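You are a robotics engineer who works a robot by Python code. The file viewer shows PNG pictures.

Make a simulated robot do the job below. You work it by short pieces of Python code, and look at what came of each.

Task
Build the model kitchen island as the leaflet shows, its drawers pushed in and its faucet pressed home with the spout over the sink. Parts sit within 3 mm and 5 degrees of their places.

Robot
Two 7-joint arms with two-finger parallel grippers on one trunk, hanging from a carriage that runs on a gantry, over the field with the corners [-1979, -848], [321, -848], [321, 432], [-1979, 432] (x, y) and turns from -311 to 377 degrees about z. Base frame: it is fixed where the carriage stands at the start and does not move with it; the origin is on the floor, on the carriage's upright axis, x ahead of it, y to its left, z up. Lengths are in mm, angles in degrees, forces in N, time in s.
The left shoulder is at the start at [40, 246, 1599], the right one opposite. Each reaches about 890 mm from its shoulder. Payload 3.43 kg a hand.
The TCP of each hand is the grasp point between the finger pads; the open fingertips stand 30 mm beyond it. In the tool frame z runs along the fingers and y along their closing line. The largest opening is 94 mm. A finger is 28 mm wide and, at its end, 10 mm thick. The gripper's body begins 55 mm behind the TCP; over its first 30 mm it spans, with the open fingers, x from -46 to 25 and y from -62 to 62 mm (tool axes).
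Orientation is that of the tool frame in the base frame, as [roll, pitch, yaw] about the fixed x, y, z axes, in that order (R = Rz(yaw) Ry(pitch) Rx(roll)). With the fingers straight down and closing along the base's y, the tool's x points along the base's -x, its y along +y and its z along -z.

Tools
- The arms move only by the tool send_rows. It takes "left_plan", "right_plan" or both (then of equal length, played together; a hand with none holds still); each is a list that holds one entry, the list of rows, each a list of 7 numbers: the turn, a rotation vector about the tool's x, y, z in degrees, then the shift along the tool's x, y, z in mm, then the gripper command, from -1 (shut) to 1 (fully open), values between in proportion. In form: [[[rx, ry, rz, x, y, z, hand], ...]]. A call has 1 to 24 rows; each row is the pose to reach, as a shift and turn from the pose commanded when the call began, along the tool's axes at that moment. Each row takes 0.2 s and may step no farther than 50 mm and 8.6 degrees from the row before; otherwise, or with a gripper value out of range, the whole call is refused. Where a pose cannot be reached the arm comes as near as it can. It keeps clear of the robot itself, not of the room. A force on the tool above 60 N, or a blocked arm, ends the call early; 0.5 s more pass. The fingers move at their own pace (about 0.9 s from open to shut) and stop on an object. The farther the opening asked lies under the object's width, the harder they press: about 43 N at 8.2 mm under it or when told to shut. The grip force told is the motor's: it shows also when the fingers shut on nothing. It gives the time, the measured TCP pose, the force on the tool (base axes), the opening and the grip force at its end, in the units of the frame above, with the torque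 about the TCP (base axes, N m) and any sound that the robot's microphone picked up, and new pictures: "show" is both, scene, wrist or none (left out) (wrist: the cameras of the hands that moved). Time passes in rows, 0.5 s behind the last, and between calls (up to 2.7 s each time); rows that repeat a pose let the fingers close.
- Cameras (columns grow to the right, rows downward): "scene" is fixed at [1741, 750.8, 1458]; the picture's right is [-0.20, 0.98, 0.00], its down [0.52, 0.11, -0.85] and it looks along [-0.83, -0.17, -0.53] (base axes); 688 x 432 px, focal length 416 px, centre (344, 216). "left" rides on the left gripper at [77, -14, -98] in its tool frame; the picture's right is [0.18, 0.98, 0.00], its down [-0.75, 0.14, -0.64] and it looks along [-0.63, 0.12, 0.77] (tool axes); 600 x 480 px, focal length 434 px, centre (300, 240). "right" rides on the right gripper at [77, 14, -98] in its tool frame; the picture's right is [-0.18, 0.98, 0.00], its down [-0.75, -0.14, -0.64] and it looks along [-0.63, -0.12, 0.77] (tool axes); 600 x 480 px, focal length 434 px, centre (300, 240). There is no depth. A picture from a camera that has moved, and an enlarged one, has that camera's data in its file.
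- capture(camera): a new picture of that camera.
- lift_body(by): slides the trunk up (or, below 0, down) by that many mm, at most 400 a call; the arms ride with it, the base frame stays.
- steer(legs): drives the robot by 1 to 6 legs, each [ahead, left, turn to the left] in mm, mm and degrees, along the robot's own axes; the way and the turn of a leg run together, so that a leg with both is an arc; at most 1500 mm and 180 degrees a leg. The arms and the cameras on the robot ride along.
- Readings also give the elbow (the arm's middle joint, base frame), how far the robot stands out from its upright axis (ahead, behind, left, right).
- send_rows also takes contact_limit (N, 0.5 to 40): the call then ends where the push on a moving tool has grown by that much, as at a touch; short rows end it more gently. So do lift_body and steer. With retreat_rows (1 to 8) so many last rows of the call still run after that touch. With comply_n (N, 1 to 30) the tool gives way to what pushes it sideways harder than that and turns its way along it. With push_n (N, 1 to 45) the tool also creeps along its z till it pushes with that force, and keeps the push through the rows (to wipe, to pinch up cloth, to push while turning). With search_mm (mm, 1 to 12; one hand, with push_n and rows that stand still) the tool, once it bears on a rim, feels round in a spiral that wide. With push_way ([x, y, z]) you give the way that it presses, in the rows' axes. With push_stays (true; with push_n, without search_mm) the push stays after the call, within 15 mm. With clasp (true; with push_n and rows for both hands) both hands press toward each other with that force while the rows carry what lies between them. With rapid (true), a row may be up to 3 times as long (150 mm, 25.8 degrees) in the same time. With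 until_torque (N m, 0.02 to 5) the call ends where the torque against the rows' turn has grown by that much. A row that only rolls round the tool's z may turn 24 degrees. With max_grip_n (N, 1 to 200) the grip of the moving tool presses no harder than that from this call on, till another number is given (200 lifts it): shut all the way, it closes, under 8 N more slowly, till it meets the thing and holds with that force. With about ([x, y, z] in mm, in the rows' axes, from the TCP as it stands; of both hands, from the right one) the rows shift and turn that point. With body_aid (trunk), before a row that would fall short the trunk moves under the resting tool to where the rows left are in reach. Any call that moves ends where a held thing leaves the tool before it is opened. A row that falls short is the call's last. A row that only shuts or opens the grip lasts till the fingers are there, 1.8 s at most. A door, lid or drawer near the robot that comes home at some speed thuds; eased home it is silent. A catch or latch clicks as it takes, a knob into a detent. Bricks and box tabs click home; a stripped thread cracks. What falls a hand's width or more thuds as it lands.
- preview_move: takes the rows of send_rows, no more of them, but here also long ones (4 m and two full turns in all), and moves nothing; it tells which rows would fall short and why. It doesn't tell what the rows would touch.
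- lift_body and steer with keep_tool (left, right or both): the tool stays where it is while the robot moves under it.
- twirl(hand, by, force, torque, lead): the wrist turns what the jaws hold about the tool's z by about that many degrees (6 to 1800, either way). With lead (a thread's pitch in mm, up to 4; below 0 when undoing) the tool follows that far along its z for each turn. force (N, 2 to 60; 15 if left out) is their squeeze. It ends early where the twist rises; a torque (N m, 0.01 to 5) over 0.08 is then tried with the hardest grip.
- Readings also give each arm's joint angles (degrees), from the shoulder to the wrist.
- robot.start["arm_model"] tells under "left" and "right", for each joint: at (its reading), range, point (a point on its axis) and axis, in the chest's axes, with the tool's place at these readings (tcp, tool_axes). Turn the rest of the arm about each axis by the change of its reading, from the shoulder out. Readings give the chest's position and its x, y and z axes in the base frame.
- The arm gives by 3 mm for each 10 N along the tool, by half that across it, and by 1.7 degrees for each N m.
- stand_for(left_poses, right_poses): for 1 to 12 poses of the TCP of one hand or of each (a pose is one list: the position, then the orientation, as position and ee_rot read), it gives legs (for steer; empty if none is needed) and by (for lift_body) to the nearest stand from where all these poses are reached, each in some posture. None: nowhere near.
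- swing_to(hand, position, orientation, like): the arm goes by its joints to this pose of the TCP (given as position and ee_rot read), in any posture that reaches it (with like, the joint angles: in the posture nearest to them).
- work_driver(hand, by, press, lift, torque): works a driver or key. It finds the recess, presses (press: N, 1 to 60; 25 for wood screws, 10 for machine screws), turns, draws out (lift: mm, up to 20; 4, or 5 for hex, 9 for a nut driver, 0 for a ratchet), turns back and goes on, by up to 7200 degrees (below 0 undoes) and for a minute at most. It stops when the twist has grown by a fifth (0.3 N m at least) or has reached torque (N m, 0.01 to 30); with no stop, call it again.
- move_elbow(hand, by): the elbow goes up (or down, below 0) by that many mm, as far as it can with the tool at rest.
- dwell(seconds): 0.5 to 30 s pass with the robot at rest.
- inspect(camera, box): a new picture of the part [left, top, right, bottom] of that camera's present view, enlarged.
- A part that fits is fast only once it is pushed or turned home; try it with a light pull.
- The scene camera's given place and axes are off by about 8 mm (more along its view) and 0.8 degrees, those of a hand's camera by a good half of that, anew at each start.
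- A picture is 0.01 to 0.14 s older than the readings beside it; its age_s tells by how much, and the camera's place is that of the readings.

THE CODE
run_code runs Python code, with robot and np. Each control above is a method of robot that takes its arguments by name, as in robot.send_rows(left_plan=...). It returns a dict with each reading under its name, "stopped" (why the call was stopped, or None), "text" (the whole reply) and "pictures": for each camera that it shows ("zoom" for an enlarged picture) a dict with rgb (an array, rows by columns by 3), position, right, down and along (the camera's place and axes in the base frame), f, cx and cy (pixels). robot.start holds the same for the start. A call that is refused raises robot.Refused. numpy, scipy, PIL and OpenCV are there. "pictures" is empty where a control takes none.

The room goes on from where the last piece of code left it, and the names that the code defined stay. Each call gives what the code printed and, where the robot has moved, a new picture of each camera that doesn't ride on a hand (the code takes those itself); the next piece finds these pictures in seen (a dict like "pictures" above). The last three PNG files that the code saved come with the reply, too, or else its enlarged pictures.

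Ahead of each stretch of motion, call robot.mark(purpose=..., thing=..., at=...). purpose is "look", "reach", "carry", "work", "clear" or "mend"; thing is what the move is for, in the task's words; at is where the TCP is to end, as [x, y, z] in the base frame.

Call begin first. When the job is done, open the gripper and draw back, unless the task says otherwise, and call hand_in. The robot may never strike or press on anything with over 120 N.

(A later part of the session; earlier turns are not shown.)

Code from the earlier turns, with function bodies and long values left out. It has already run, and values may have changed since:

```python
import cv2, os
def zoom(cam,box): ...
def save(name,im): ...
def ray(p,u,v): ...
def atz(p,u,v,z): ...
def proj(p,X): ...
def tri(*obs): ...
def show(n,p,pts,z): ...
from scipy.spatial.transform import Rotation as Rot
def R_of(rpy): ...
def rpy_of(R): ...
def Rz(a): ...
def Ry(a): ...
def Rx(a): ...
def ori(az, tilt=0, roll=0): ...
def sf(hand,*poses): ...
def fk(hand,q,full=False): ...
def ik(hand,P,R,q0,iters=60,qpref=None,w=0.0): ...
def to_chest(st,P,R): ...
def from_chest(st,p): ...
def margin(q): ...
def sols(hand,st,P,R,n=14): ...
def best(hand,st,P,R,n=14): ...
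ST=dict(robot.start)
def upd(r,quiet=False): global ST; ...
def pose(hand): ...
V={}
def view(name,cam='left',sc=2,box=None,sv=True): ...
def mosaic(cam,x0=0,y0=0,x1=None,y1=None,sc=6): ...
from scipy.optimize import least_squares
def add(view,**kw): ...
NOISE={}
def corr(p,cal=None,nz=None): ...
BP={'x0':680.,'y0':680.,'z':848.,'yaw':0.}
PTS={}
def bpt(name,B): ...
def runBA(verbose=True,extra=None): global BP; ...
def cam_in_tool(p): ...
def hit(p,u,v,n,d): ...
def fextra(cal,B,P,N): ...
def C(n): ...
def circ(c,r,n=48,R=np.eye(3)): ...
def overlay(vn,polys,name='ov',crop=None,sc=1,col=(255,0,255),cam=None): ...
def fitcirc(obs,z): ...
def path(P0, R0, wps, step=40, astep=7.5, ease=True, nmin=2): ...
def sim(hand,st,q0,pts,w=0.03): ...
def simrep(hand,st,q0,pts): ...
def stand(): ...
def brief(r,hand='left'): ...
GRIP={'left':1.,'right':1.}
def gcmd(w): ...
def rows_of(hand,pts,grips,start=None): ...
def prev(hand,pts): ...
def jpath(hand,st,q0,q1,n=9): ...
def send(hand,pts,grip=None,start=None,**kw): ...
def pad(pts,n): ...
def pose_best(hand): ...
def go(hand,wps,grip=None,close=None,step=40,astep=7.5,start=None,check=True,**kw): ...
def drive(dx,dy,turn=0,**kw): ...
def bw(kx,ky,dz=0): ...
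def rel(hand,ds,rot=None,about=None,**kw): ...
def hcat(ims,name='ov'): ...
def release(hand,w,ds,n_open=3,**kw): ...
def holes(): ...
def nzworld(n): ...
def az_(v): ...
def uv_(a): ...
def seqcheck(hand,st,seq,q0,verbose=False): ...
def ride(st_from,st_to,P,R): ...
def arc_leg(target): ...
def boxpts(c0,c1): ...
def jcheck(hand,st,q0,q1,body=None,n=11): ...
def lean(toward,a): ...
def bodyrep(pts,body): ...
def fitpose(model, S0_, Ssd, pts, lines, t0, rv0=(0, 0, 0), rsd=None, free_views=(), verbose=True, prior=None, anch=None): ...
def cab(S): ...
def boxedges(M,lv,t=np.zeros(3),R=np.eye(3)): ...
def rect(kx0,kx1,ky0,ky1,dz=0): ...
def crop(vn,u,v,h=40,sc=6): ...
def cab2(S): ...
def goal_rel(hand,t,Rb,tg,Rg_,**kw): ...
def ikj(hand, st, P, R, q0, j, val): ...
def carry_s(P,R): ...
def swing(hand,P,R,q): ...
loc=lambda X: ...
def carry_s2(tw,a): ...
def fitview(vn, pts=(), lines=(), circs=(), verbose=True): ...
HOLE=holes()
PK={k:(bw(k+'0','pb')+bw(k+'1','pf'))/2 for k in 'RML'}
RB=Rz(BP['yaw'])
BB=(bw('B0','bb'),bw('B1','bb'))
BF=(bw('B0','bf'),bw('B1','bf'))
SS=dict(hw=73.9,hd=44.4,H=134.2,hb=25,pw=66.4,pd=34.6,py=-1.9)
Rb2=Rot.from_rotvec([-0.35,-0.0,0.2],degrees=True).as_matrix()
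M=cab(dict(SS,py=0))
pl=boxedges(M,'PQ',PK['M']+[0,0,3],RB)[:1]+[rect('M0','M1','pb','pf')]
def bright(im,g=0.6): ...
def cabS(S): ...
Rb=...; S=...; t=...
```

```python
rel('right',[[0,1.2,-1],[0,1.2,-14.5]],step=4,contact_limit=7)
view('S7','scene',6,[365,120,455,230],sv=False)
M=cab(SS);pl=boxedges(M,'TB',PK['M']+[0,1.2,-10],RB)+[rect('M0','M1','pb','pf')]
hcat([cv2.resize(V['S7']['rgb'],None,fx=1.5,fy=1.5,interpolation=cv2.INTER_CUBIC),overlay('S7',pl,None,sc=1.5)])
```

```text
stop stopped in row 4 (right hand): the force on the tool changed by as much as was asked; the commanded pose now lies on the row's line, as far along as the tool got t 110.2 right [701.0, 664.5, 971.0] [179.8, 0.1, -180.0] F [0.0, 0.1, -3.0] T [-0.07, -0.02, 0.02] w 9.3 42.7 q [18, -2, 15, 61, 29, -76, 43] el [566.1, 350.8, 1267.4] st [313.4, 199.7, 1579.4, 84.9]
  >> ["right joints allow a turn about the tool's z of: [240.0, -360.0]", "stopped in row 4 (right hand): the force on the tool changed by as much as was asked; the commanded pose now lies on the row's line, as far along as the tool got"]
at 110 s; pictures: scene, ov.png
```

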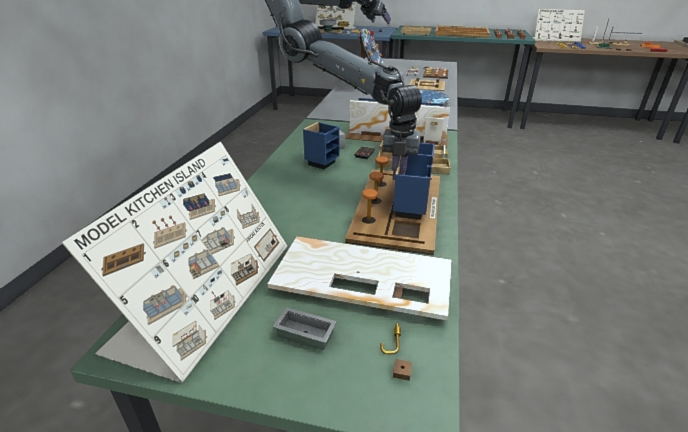

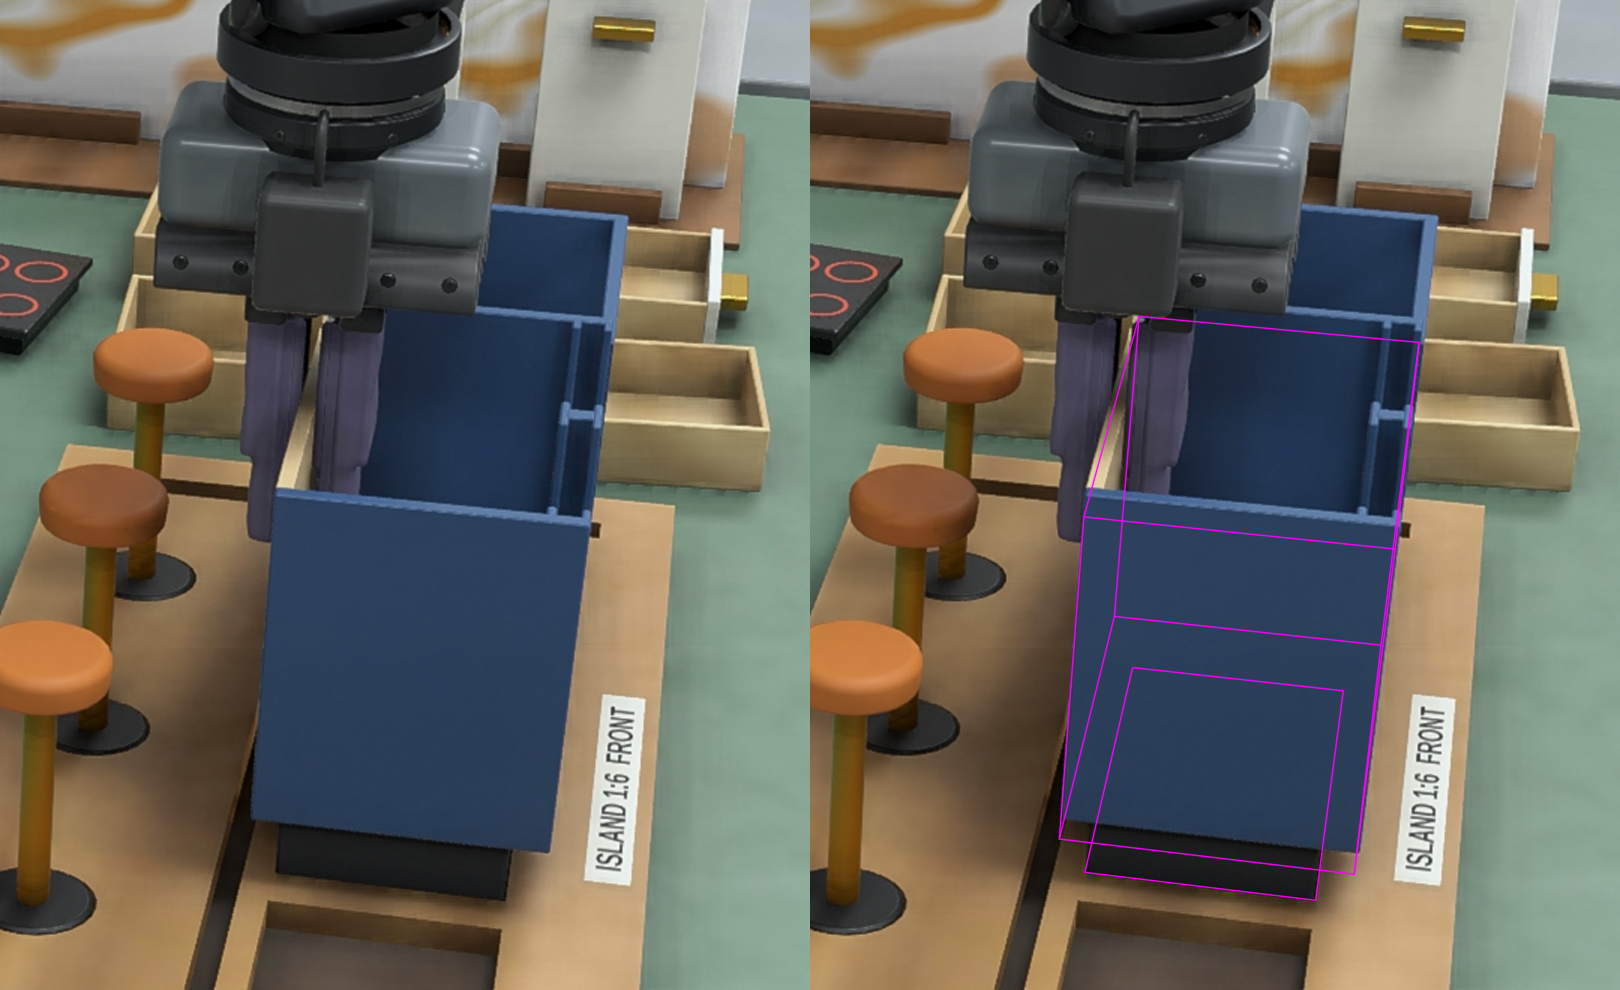

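```python
def feel(hand,push=10,search=2,n=3,way=None,**kw):
    P,R=pose(hand);a=dict(push_n=push)
    if search: a['search_mm']=search
    if way is not None: a['push_way']=[float(v) for v in R.T@np.array(way,float)]
    return brief(robot.send_rows(**{hand+'_plan':[[[0,0,0,0,0,0,float(GRIP[hand])]]*n]},**a,**kw),hand)
feel('right',10,2)
view('S7','scene',6,[365,120,455,230],sv=False)
hcat([cv2.resize(V['S7']['rgb'],None,fx=1.5,fy=1.5,interpolation=cv2.INTER_CUBIC),overlay('S7',pl,None,sc=1.5)])
```

```text
stop None t 127.7 right [701.2, 663.9, 963.4] [179.9, -0.3, 179.0] F [-6.3, -1.3, 5.8] T [-0.09, 0.12, 0.53] w 9.3 42.9 q [19, -3, 17, 59, 29, -74, 42] el [567.1, 357.2, 1270.2] st [312.9, 199.9, 1579.4, 84.9]
  >> ["right joints allow a turn about the tool's z of: [240.0, -360.0]", 'the right tool went since the first touch: [0.4, -0.1, 0.4]']
at 128 s; pictures: scene, ov.png
```

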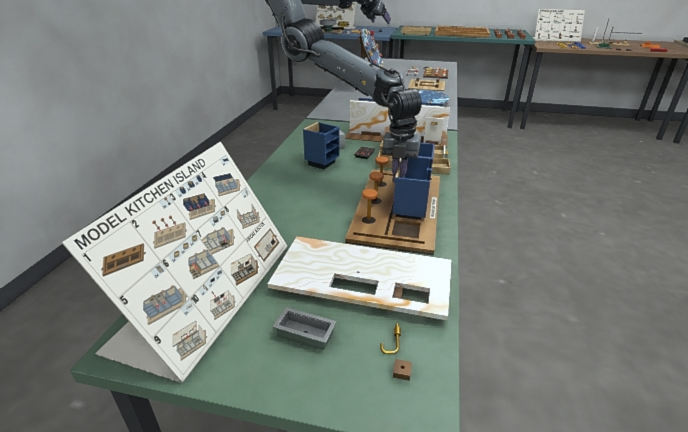

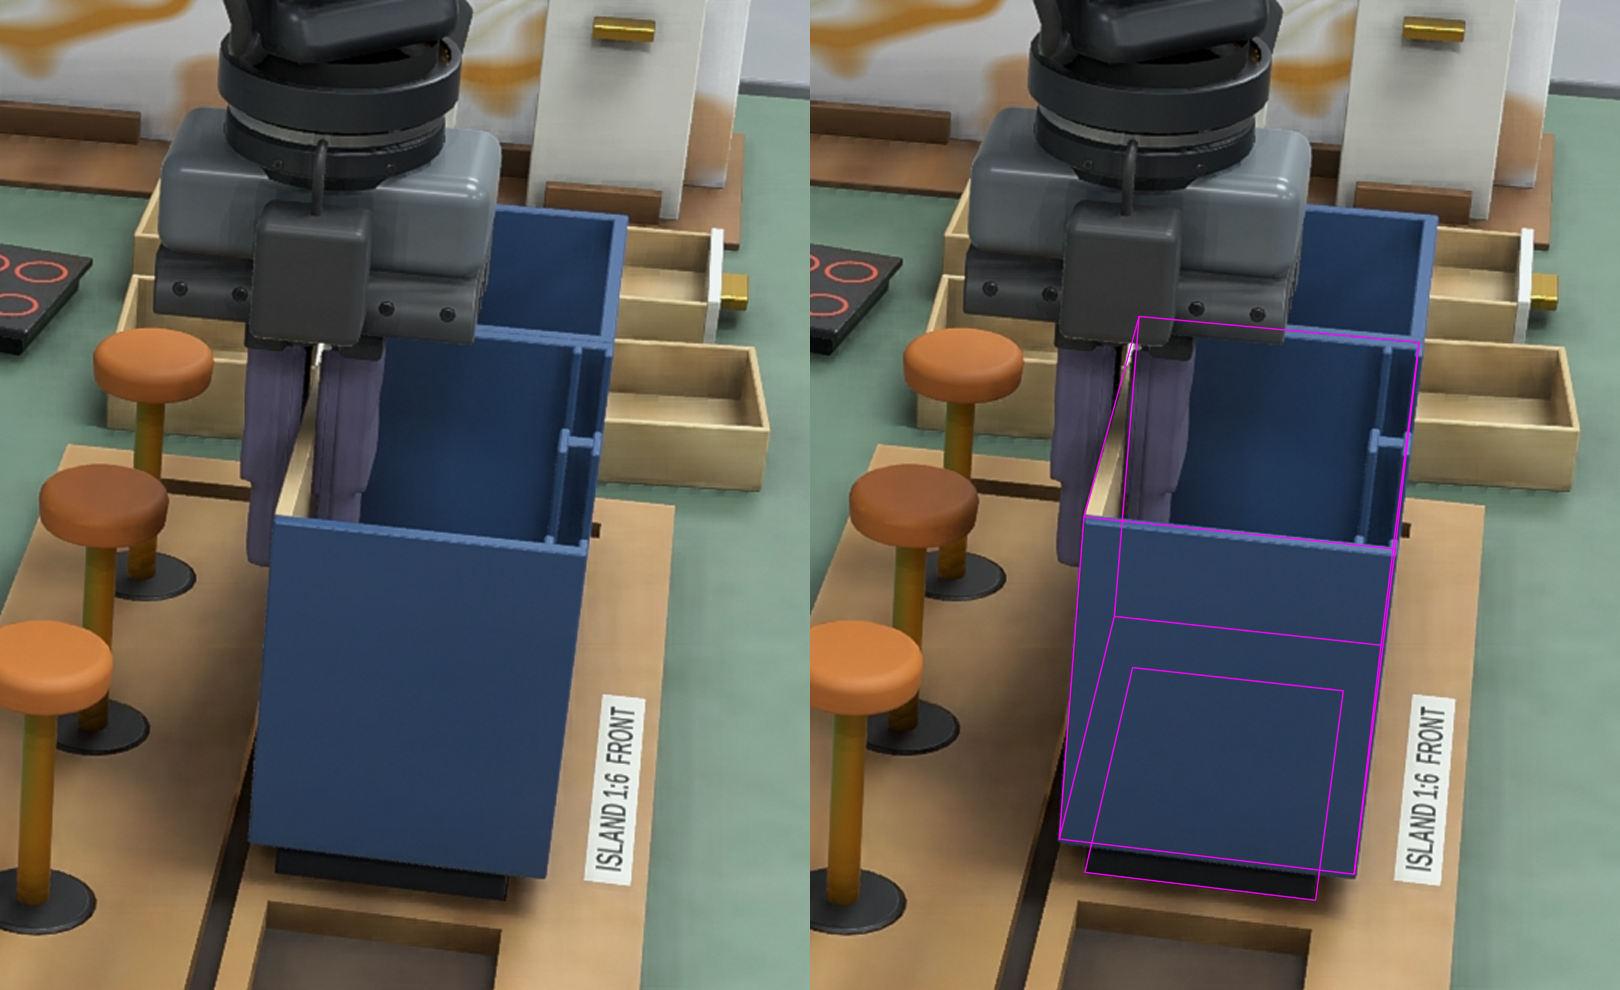

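```python
P,R=pose_best('right')
robot.mark(purpose='clear',thing='sink cabinet',at=(P+[0,0,90]).round().tolist())
release('right',26,[[0,0,90]])
st=stand()
azd=-19.5;Gd=PTS['dc_a']+44*uv_(azd)+2.3*uv_(azd+90);Gd[2]=974+12;Rd=ori(azd);Td=np.array([PK['L'][0],663.8,992.5]);print(Gd)
def carry_d(P,R,a=14): return [(P+[15,0,50],lean(100,a*.5)@R),([640,430,1095],lean(70,a)@ori(-10)),([825,530,1112],lean(50,a)@ori(0)),(Td+[14,0,110],lean(60,a*.6)@ori(0)),(Td+[8,0,28],ori(0))]
for j5 in (-20,0,20,40):
    q,e=ikj('right',st,Gd+[0,0,70],Rd,[-21,22,-40,120,10,-90,140],4,j5);print(j5,q.round(),round(e,1))
    q2=simrep('right',st,q,path(Gd+[0,0,70],Rd,[(Gd,Rd)]));simrep('right',st,q2,path(Gd,Rd,carry_d(Gd,Rd),astep=8))
pts=path(*pose('right'),[(Gd+[0,0,70],Rd)]);simrep('right',st,ST['right_joint angles'],pts);prev('right',pts)
```

```text
stop None t 129.9 right [705.3, 663.7, 1051.2] [179.8, 0.1, 178.9] F [0.6, -0.5, 0.3] T [-0.01, 0.01, 0.0] w 25.9 0.1 q [15, 3, 5, 77, 38, -92, 42] el [589.1, 329.2, 1260.9] st [313.5, 199.8, 1579.4, 84.9]
  >> ["right joints allow a turn about the tool's z of: [250.0, -350.0]"]
[433.16198181 329.62051481 986.        ]
-20 [-28.  28. -40. 126. -20. -87. 171.] 0.0
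  n 3 maxerr 0.1 minmargin 0 minelbow 1287 [-20  30 -49 113 -13 -77 172] [ 704.  118. 1287.]
  n 20 maxerr 0.3 minmargin 0 minelbow 1242 [ 23  18  21  54 -41 -79  99] [ 690.  358. 1297.]
0 [-25.  31. -47. 126.   0. -87. 159.] 0.0
  n 3 maxerr 0.2 minmargin 13 minelbow 1287 [-23  29 -48 113   0 -77 159] [ 694.  104. 1287.]
  n 20 maxerr 0.2 minmargin 4 minelbow 1241 [ 22  16  23  56 -34 -81  92] [ 680.  356. 1292.]
20 [-21.  32. -55. 126.  20. -87. 146.] 0.0
  n 3 maxerr 0.0 minmargin 22 minelbow 1286 [-26  25 -48 113  18 -77 140] [ 675.   87. 1286.]
  n 20 maxerr 0.3 minmargin 6 minelbow 1240 [ 21  13  24  59 -18 -83  76] [ 662.  355. 1284.]
40 [-16.  33. -64. 125.  40. -88. 133.] 0.0
  n 3 maxerr 0.1 minmargin 23 minelbow 1284 [-29  20 -47 112  35 -76 120] [ 646.   72. 1284.]
  n 20 maxerr 0.3 minmargin 8 minelbow 1239 [ 21  11  24  60  -5 -84  64] [ 651.  357. 1282.]
  n 12 maxerr 0.1 minmargin 18 minelbow 1241 [ -9  32 -74 123  62 -89 119] [ 714.  164. 1280.]
  preview: every row is in reach
at 130 s; pictures: scene
```

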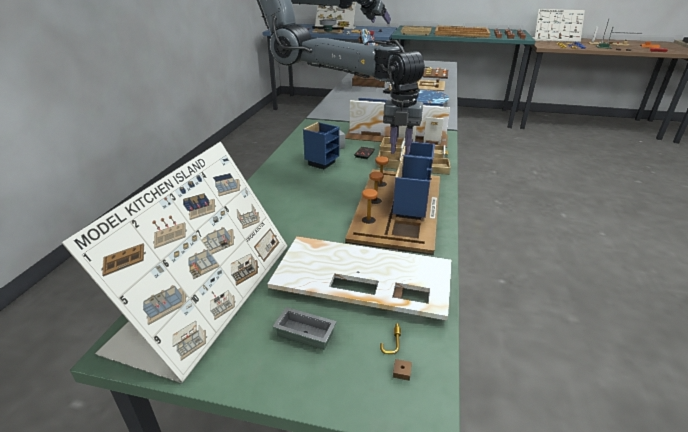

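```python
robot.mark(purpose='reach',thing='drawer cabinet',at=Gd.round().tolist())
go('right',[(Gd+[0,0,70],Rd)],grip=gcmd(22))
view('R11','right',3);
```

```text
stop None t 133.4 right [432.5, 329.8, 1055.9] [179.9, 0.0, 160.8] F [-0.1, 0.1, 0.1] T [0.0, 0.03, 0.04] w 21.8 0.0 q [-9, 32, -75, 123, 62, -89, 119] el [714.0, 164.7, 1280.3] st [313.4, 199.8, 1579.4, 84.9]
  >> ["right joints allow a turn about the tool's z of: [60.0, -360.0]"]
at 133 s; pictures: scene, R11.png
```

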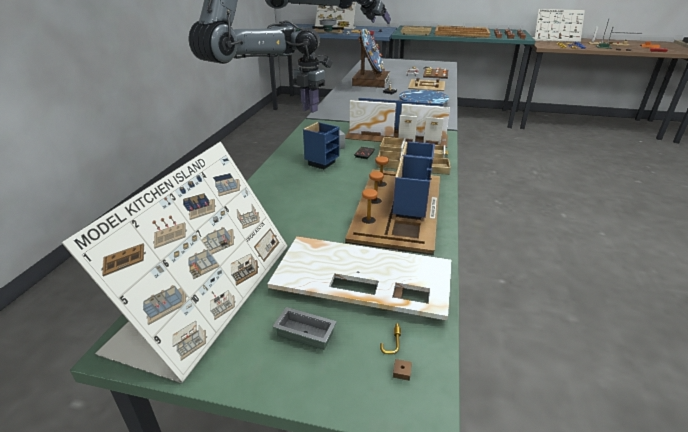

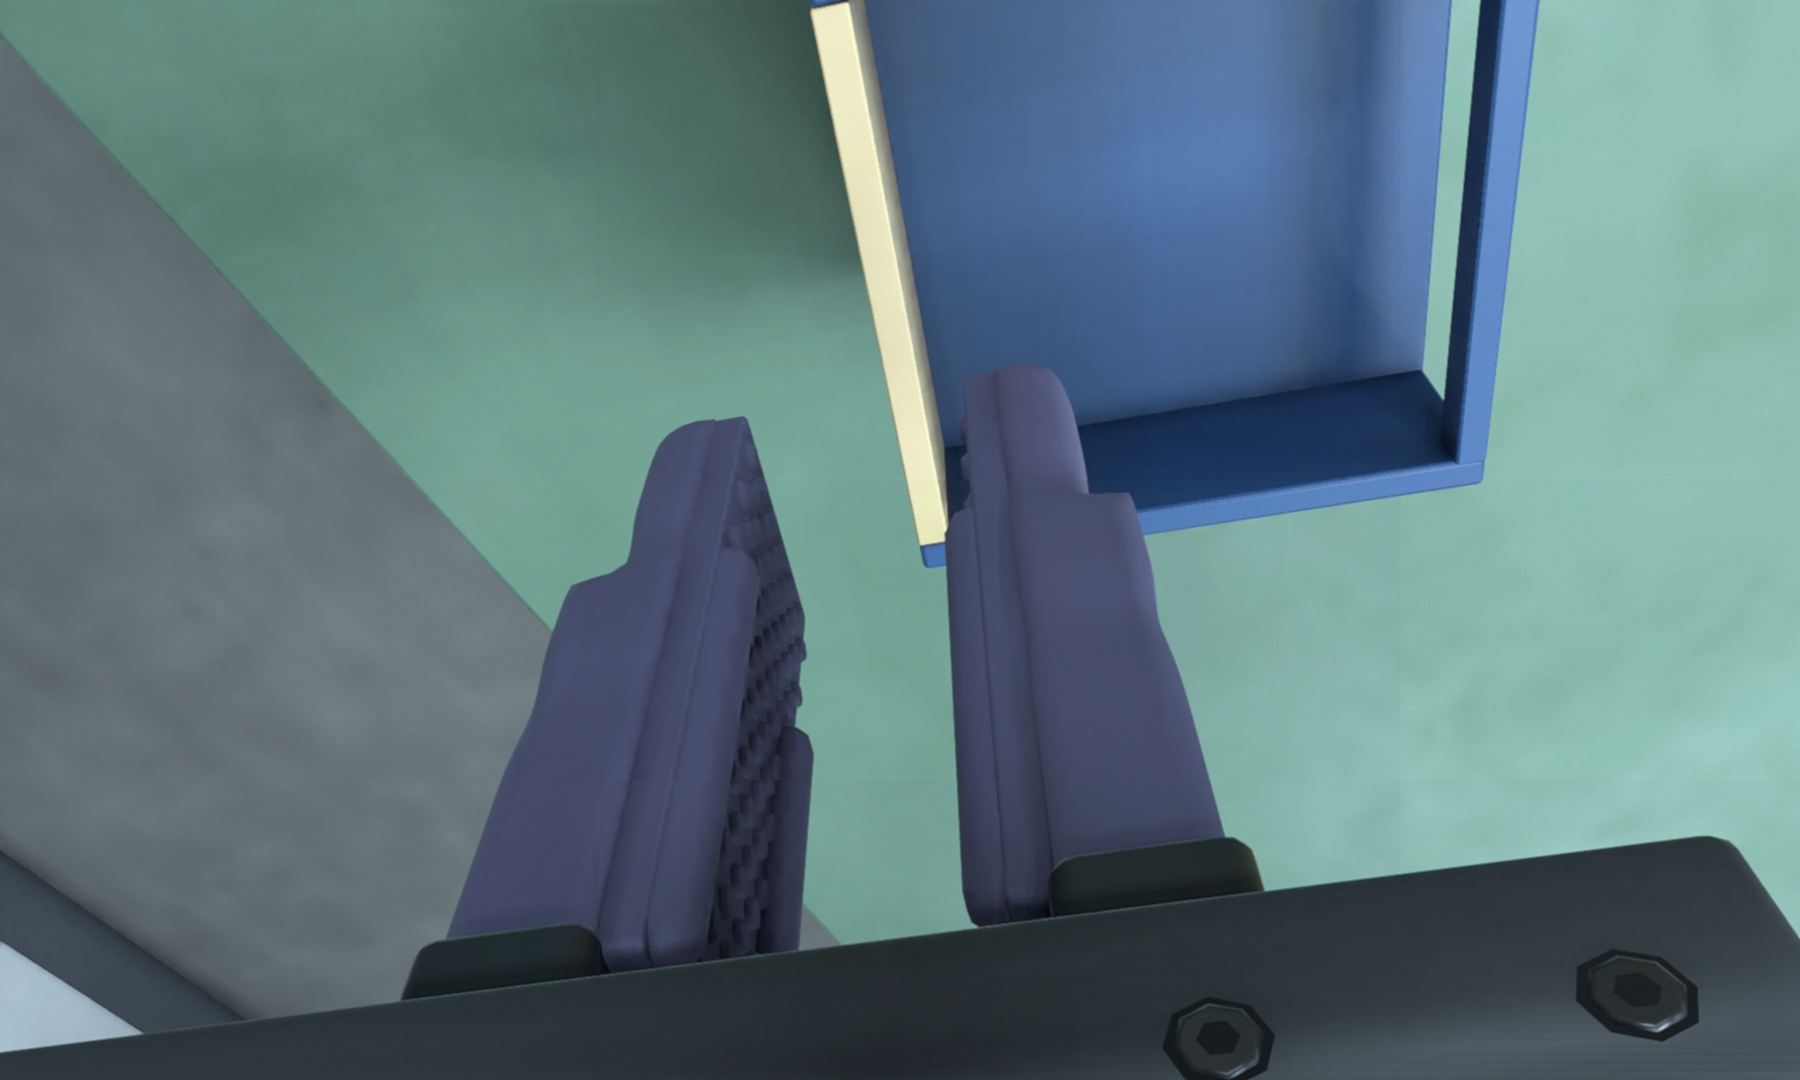

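```python
c=C('R11');zt=973.8
w=[atz(c,*uv,zt) for uv in[(811,11),(847,4),(946,541),(921,546),(924,568),(1481,483),(1537,0),(1501,0),(1459,461)]]
print(np.round(w,1)[:,:2].tolist());azd=np.mean([az_(w[3]-w[0]),az_(w[2]-w[1]),az_(w[5]-w[4])-90]);print(az_(w[3]-w[0]),az_(w[2]-w[1]),az_(w[5]-w[4])-90,np.linalg.norm(w[3]-w[0]),np.linalg.norm(w[5]-w[4]))
Gd=(w[0]+w[1]+w[2]+w[3])/4;ey=uv_(azd+90);ex=uv_(azd)
print('shelf',hit(c,1422,370,ey,ey@w[5]).round(1),'rail bottom',hit(c,1444,440,ey,ey@w[8]).round(1))
view('S9','scene',6,[296,112,356,172],sv=False);V['S9']['rgb']=bright(V['S9']['rgb'],.7)
save('ov.png',cv2.resize(V['S9']['rgb'],None,fx=3,fy=3,interpolation=cv2.INTER_CUBIC))
DCF=w[5].copy()
```

```text
[[393.2, 342.1], [394.8, 346.4], [469.3, 319.6], [468.1, 315.6], [472.1, 313.9], [502.0, 397.5], [437.2, 420.6], [434.9, 416.7], [496.4, 395.5]]
-19.491623143029592 -19.78736471297124 -19.699988464496514 79.44160987021505 88.80774076259196
shelf [497.8 399.  942.5] rail bottom [496.6 395.5 966.6]
at 133 s; pictures: ov.png
```

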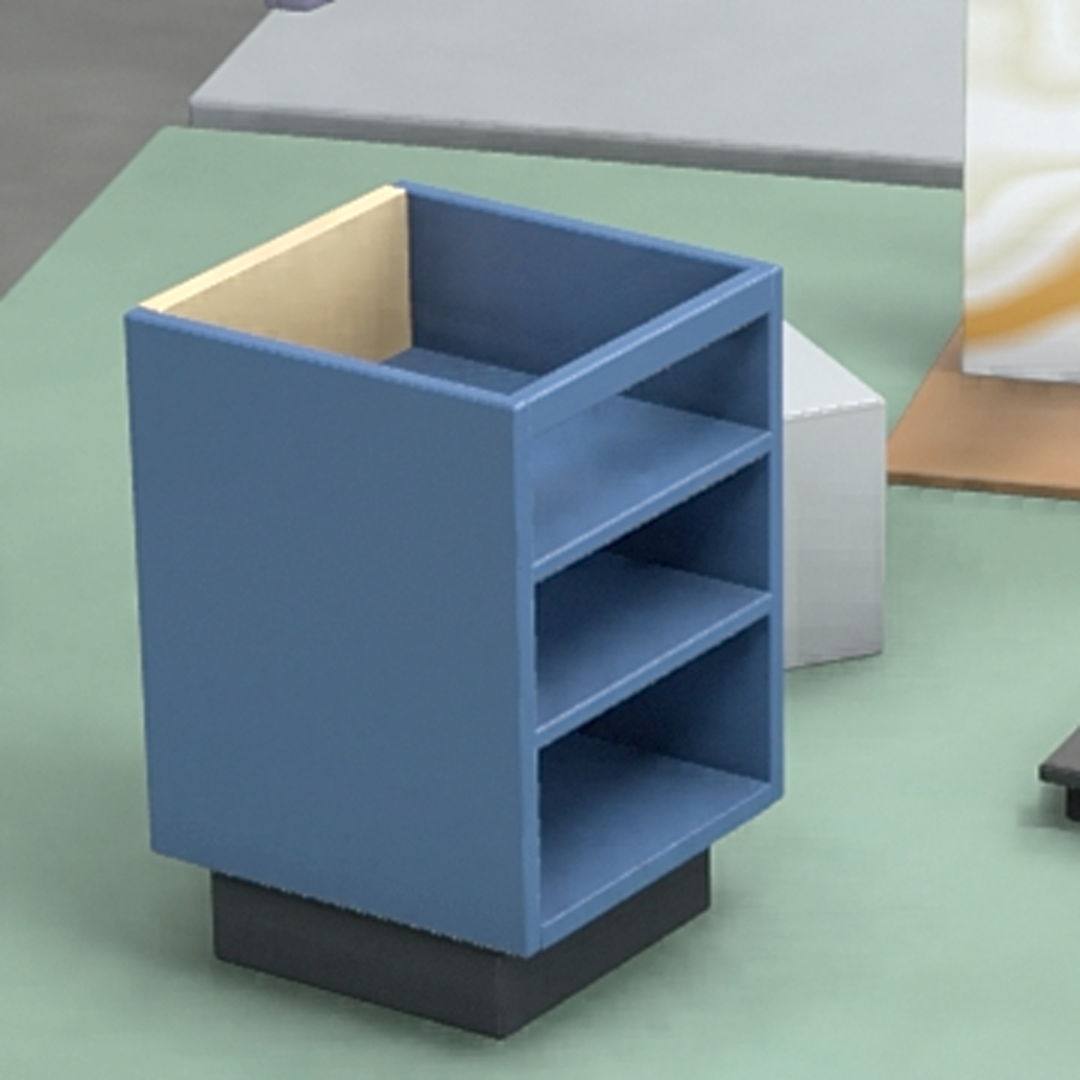

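```python
c=C('S9')
for uv in [(516,408),(533,567),(535,582),(537,734),(538,749),(542,930),(528,957),(783,268),(769,312),(769,432),(769,449),(769,593),(769,611),(768,781),(783,798)]:
    X=hit(c,uv[0]/3,uv[1]/3,ey,ey@DCF);print(uv,round((X-DCF)@ex,1),round(X[2]-839.6,1),end=' | ')
Gd[2]=973.8+12.5;Rd=ori(azd)
robot.mark(purpose='reach',thing='drawer cabinet',at=Gd.round().tolist())
print();go('right',[(Gd,Rd)],close=-1,step=28)
view('R12','right',3,sv=False)
P,R=pose_best('right');st=stand()
pts=path(P,R,carry_d(P,R),astep=8);simrep('right',st,ST['right_joint angles'],pts);prev('right',pts)
bodyrep(pts,boxpts([-44,-3,12],[44,87,147]))
```

```text
(516, 408) 2.5 134.2 | (533, 567) -1.8 102.1 | (535, 582) -2.4 99.0 | (537, 734) -2.0 68.9 | (538, 749) -2.2 65.8 | (542, 930) -2.3 28.8 | (528, 957) 2.5 25.1 | (783, 268) -86.2 134.0 | (769, 312) -81.3 126.8 | (769, 432) -81.2 102.8 | (769, 449) -81.2 99.4 | (769, 593) -81.0 70.0 | (769, 611) -81.0 66.3 | (768, 781) -80.4 30.8 | (783, 798) -85.8 25.2 | 
stop None t 135.3 right [432.4, 328.8, 986.6] [-179.8, -0.1, 160.5] F [-0.5, -0.3, 0.4] T [0.01, 0.02, -0.01] w 4.6 42.4 q [-32, 14, -44, 111, 48, -73, 102] el [606.6, 56.5, 1286.0] st [313.5, 199.9, 1579.4, 84.9]
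  >> ["right joints allow a turn about the tool's z of: [60.0, -360.0]"]
  n 20 maxerr 0.2 minmargin 9 minelbow 1239 [ 22  10  24  60   4 -84  55] [ 644.  361. 1282.]
  preview: every row is in reach
    [ 436.  329. 1006.] [393. 312. 858.] [507. 431. 998.]
    [ 483.  341. 1060.] [440. 327. 913.] [ 551.  457. 1062.]
    [ 548.  377. 1080.] [505. 366. 934.] [ 618.  497. 1084.]
    [ 614.  416. 1091.] [571. 407. 946.] [ 684.  539. 1100.]
    [ 683.  449. 1100.] [641. 442. 954.] [ 752.  571. 1111.]
    [ 755.  476. 1107.] [713. 472. 959.] [ 823.  595. 1118.]
    [ 819.  517. 1112.] [778. 515. 962.] [ 885.  632. 1123.]
    [ 832.  593. 1110.] [789. 591. 961.] [ 893.  703. 1118.]
    [ 836.  664. 1099.] [792. 662. 951.] [ 889.  767. 1100.]
    [ 831.  664. 1032.] [787. 661. 885.] [ 876.  753. 1022.]
at 135 s; pictures: scene, 690_zoom.png, 691_zoom.png, 692_zoom.png
```

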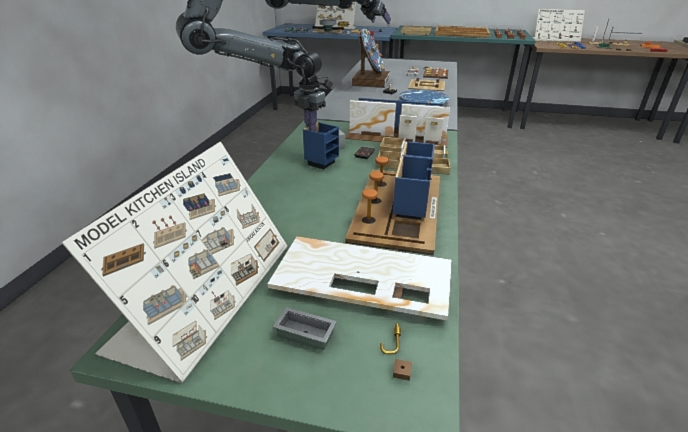

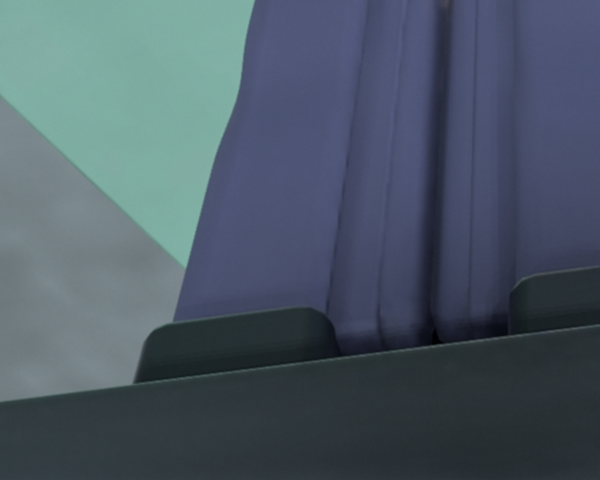

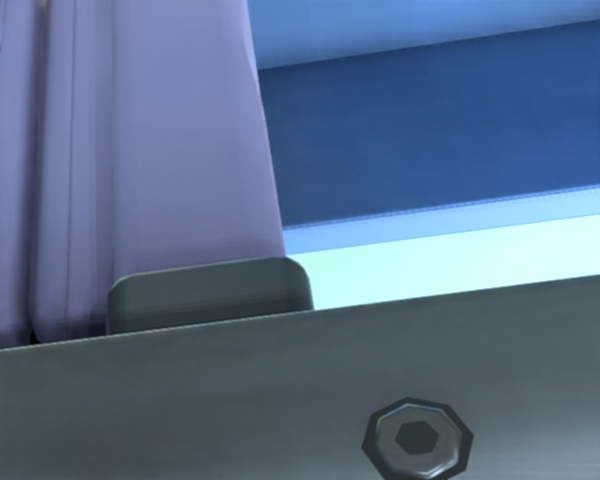

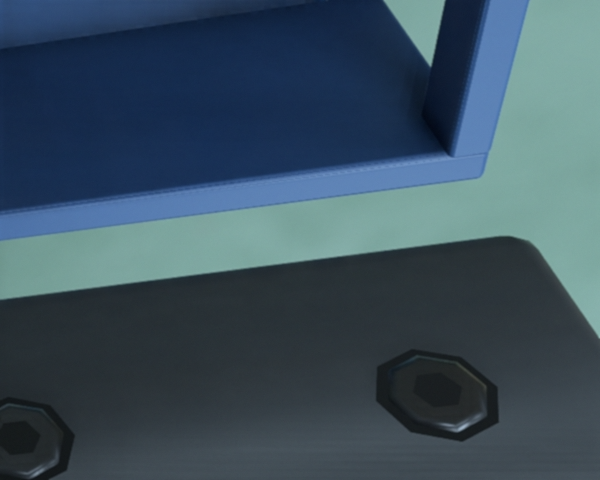

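```python
robot.mark(purpose='carry',thing='drawer cabinet',at=Td.round().tolist())
rel('right',[[3,0,16]],step=10)
view('R13','right',3,sv=False)
hcat([cv2.resize(V['R12']['rgb'],None,fx=.5,fy=.5),cv2.resize(V['R13']['rgb'],None,fx=.5,fy=.5)])
```

```text
stop None t 136.9 right [434.2, 328.3, 1000.6] [-179.7, -0.1, 160.5] F [0.4, -0.5, -2.1] T [-0.09, 0.03, 0.0] w 4.6 42.9 q [-30, 17, -48, 114, 53, -76, 102] el [626.0, 67.8, 1282.9] st [313.4, 199.8, 1579.4, 84.9]
  >> ["right joints allow a turn about the tool's z of: [70.0, -360.0]"]
at 137 s; pictures: scene, ov.png
```

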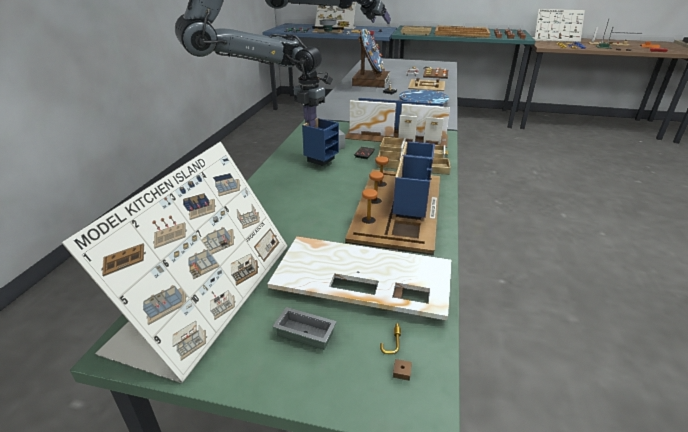

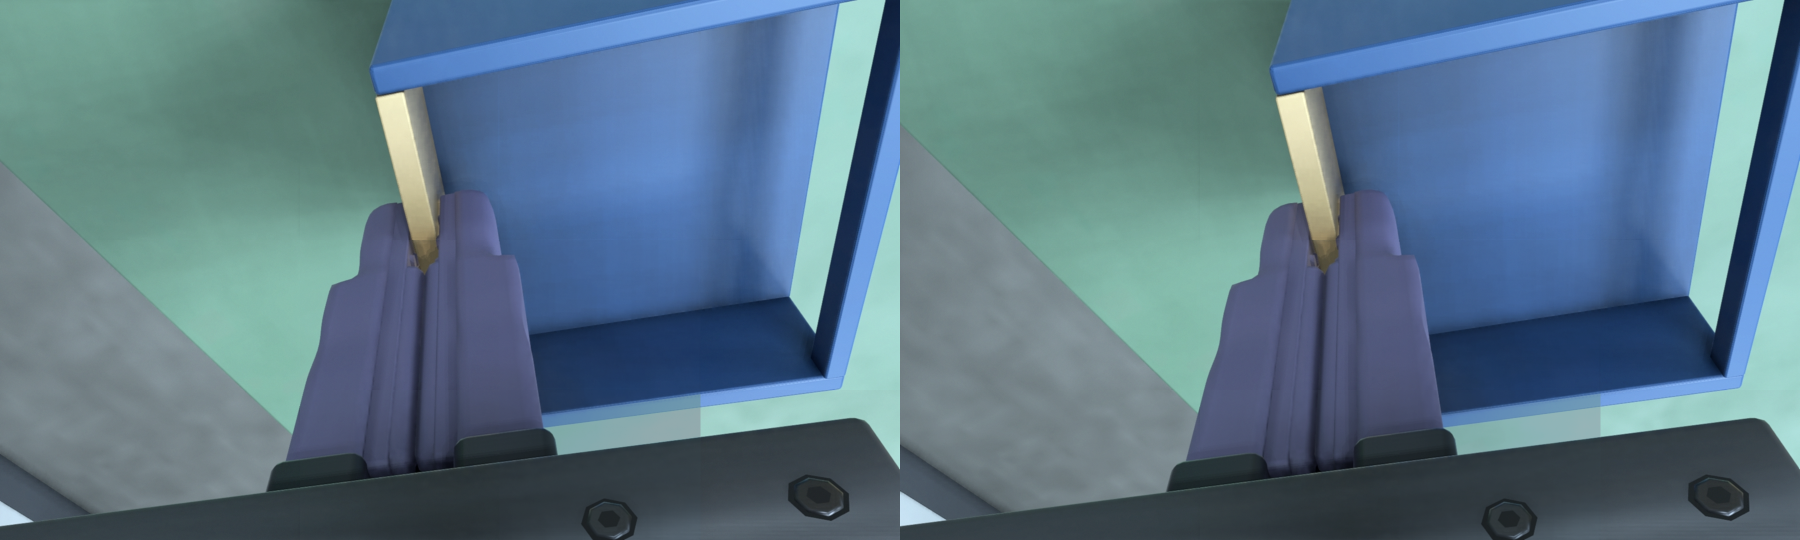

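```python
P,R=pose_best('right')
wp=carry_d(P-[0,0,10],R,12)
go('right',wp,astep=8,start=(P,R))
view('R14','right',3);view('S7','scene',6,[365,135,455,250]);
```

```text
stop None t 141.3 right [829.7, 663.1, 1024.3] [179.7, 0.2, 179.7] F [0.5, -0.7, -2.4] T [-0.09, 0.01, 0.01] w 4.6 43.2 q [23, 8, 24, 60, 18, -83, 43] el [635.1, 368.3, 1283.0] st [313.4, 199.8, 1579.4, 84.9]
  >> ["right joints allow a turn about the tool's z of: [250.0, -360.0]"]
at 141 s; pictures: scene, R14.png, S7.png
```

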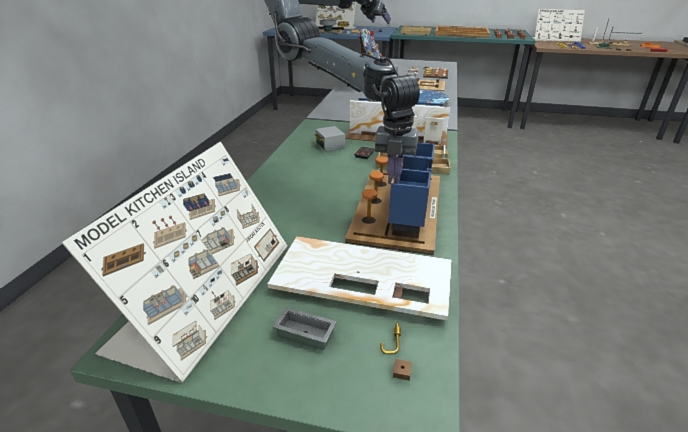

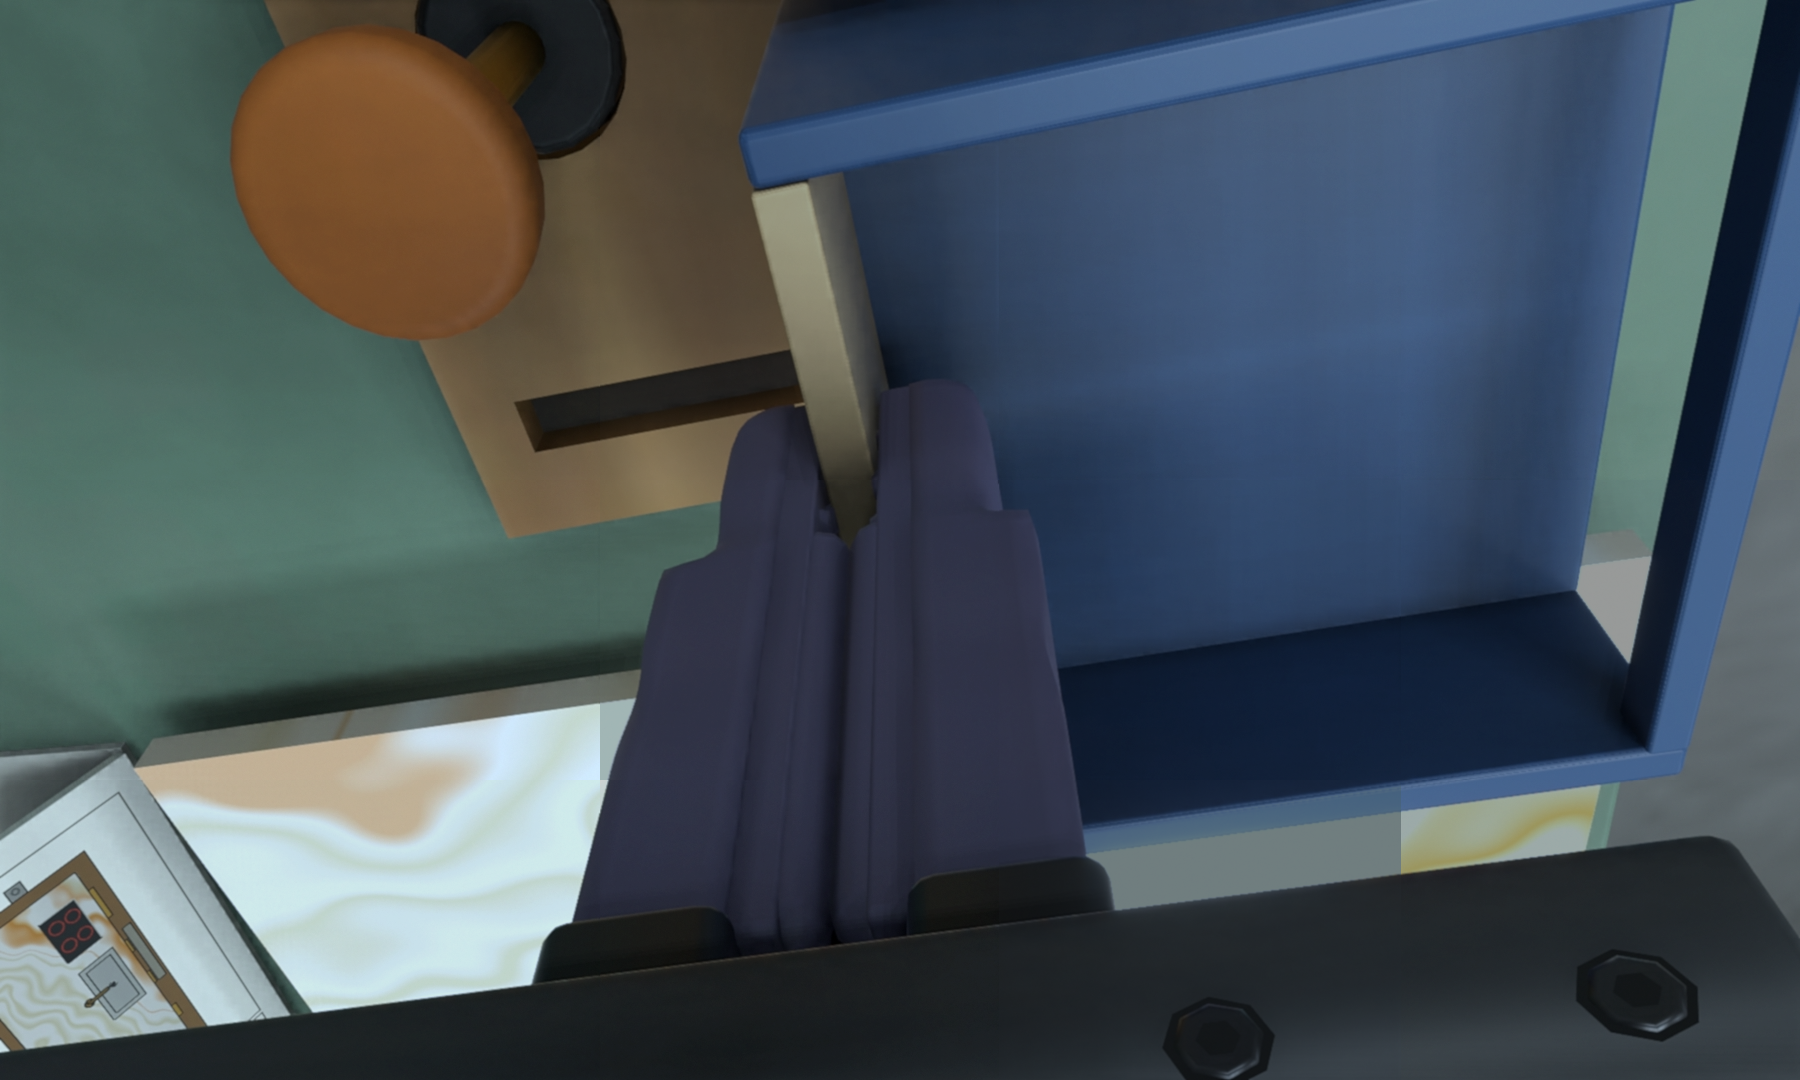

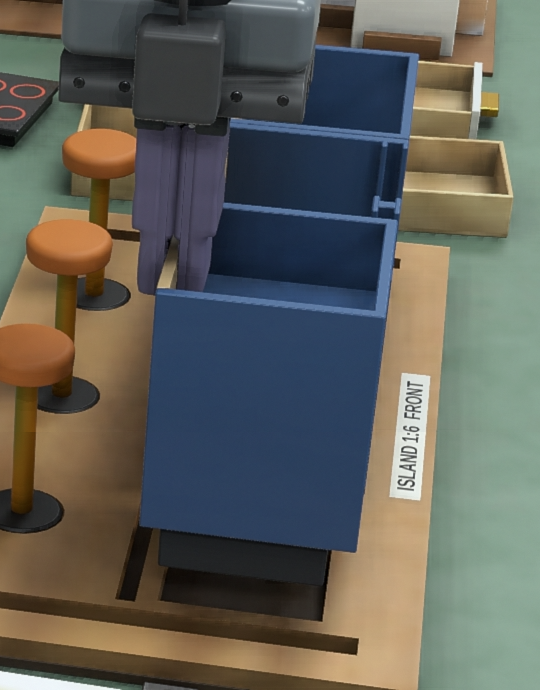

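```python
fitview('R14',pts=[(bw('EL0','eb'),514,402),(bw('EL1','eb'),535,452),(bw('B1','bb'),510,538),(PTS['top_a'],133,768)],lines=[BB+(265,0)])
SD=dict(hw=44.2,hd=44.4,H=134.1,hb=25,pw=36.5,pd=34.6,py=-1.0)
def cabD(S):
    M=cab(S);M['sh']=[S['hw']-4.6,S['hd'],102.4];return M
t,Rb,S=fitpose(cabD,SD,dict(hb=1,pd=.4,py=1,hw=.3),
 [('S7','Tpb',157,293),('S7','Tpf',386,316),('S7','Tmf',398,219),('S7','Bpb',139,526),('S7','Bpf',356,552),('S7','Ppb',159,565),('S7','Ppf',326,586),('R14','Tmb',739,133),('R14','Tpf',1682,773),('R14','sh',1577,591)],
 [('R14','Tmb','Tpb',752,197),('R14','Tmb','Tpb',835,520),('R14','Tmb','Tmf',1450,0),('R14','Tmf','Tpf',1800,330)],[830,705,875])
M=cab(S);pl=boxedges(M,'TB',t,Rb)+boxedges(M,'PQ',t,Rb)[:1]+[rect('L0','L1','pb','pf')]
V['S7']['rgb']=bright(V['S7']['rgb'],.7)
overlay('S7',pl,'ov',[100,180,440,660],2);pc=t+Rb@[0,S['py'],0];print(PK['L'],pc)
```

```text
R14 noise [-1.4   0.5  -0.45 -0.02 -0.05 -0.06] res [ 0.6 -0.1  0.3 -0.9 -1.5 -0.4  0.4  1.7 -1.4]
rms 1.8 [('S7Tpf', np.float64(-2.6)), ('R14Tmb', np.float64(2.5)), ('R14Tpf', np.float64(3.0)), ('R14sh', np.float64(-2.5)), ('R14TmbTmf', np.float64(4.8))]
t [828.05 706.02 877.35] +- [0.52 0.38 0.17] rv [ 0.31  0.02 -0.44] +- [0.19 0.23 0.12] {'hb': 24.1, 'pd': 34.93, 'py': -1.13, 'hw': 44.11} {}
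[821.6615539  704.75786537 856.13389489] [828.04546844 704.89658038 877.34772397]
at 141 s; pictures: ov.png
```

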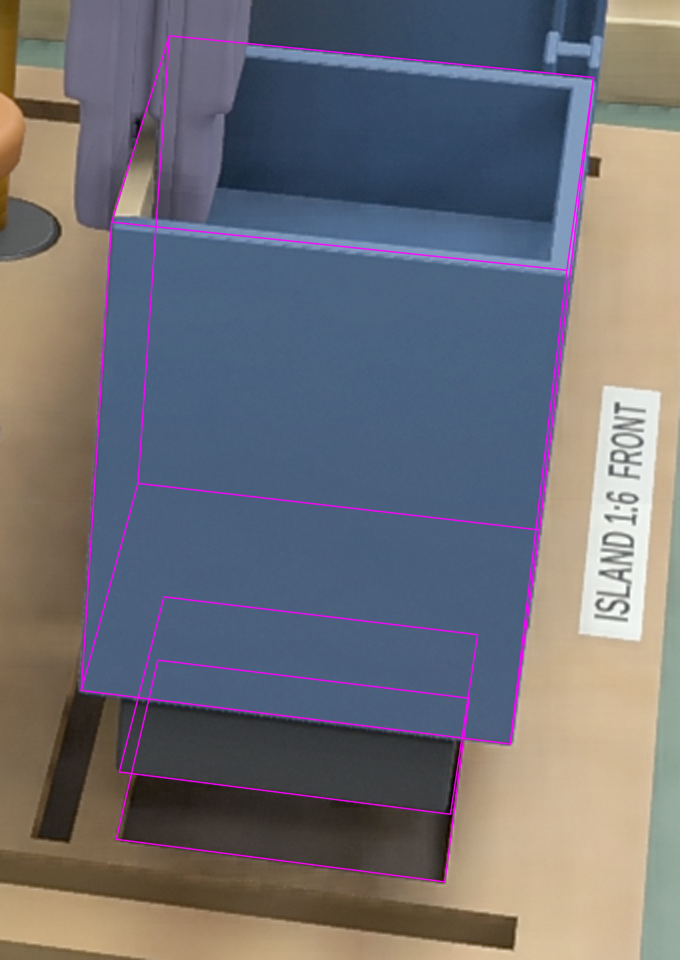

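```python
Rb2=Rot.from_rotvec([0.2,0.0,-0.35],degrees=True).as_matrix()
goal_rel('right',np.array([828.1,704.4,877.4]),Rb2,PK['L']+[0,0,3],RB,step=9)
view('R15','right',3,sv=False);view('S8','scene',6,[380,205,440,245],sv=False)
M=cab(dict(SD,py=0));pl=boxedges(M,'PQ',PK['L']+[0,0,3],RB)[:1]+[rect('L0','L1','pb','pf')]
V['S8']['rgb']=bright(V['S8']['rgb'],.75)
a=overlay('R15',[rect('EL0','EL1','eb','ef'),rect('B0','B1','bb','bf')],None,[400,330,700,660],3)
hcat([cv2.resize(V['S8']['rgb'],None,fx=3,fy=3,interpolation=cv2.INTER_CUBIC),a])
```

```text
rot [-0.2  -0.    0.47] shift [ -6.44   0.36 -18.27]
stop None t 142.3 right [823.8, 665.1, 1003.6] [179.9, 0.2, -179.7] F [-0.5, 1.0, -2.6] T [-0.06, 0.02, 0.0] w 4.6 43.0 q [24, 8, 24, 56, 17, -80, 43] el [635.6, 371.6, 1286.2] st [313.3, 199.7, 1579.4, 84.9]
  >> ["right joints allow a turn about the tool's z of: [250.0, -360.0]"]
at 142 s; pictures: scene, ov.png
```

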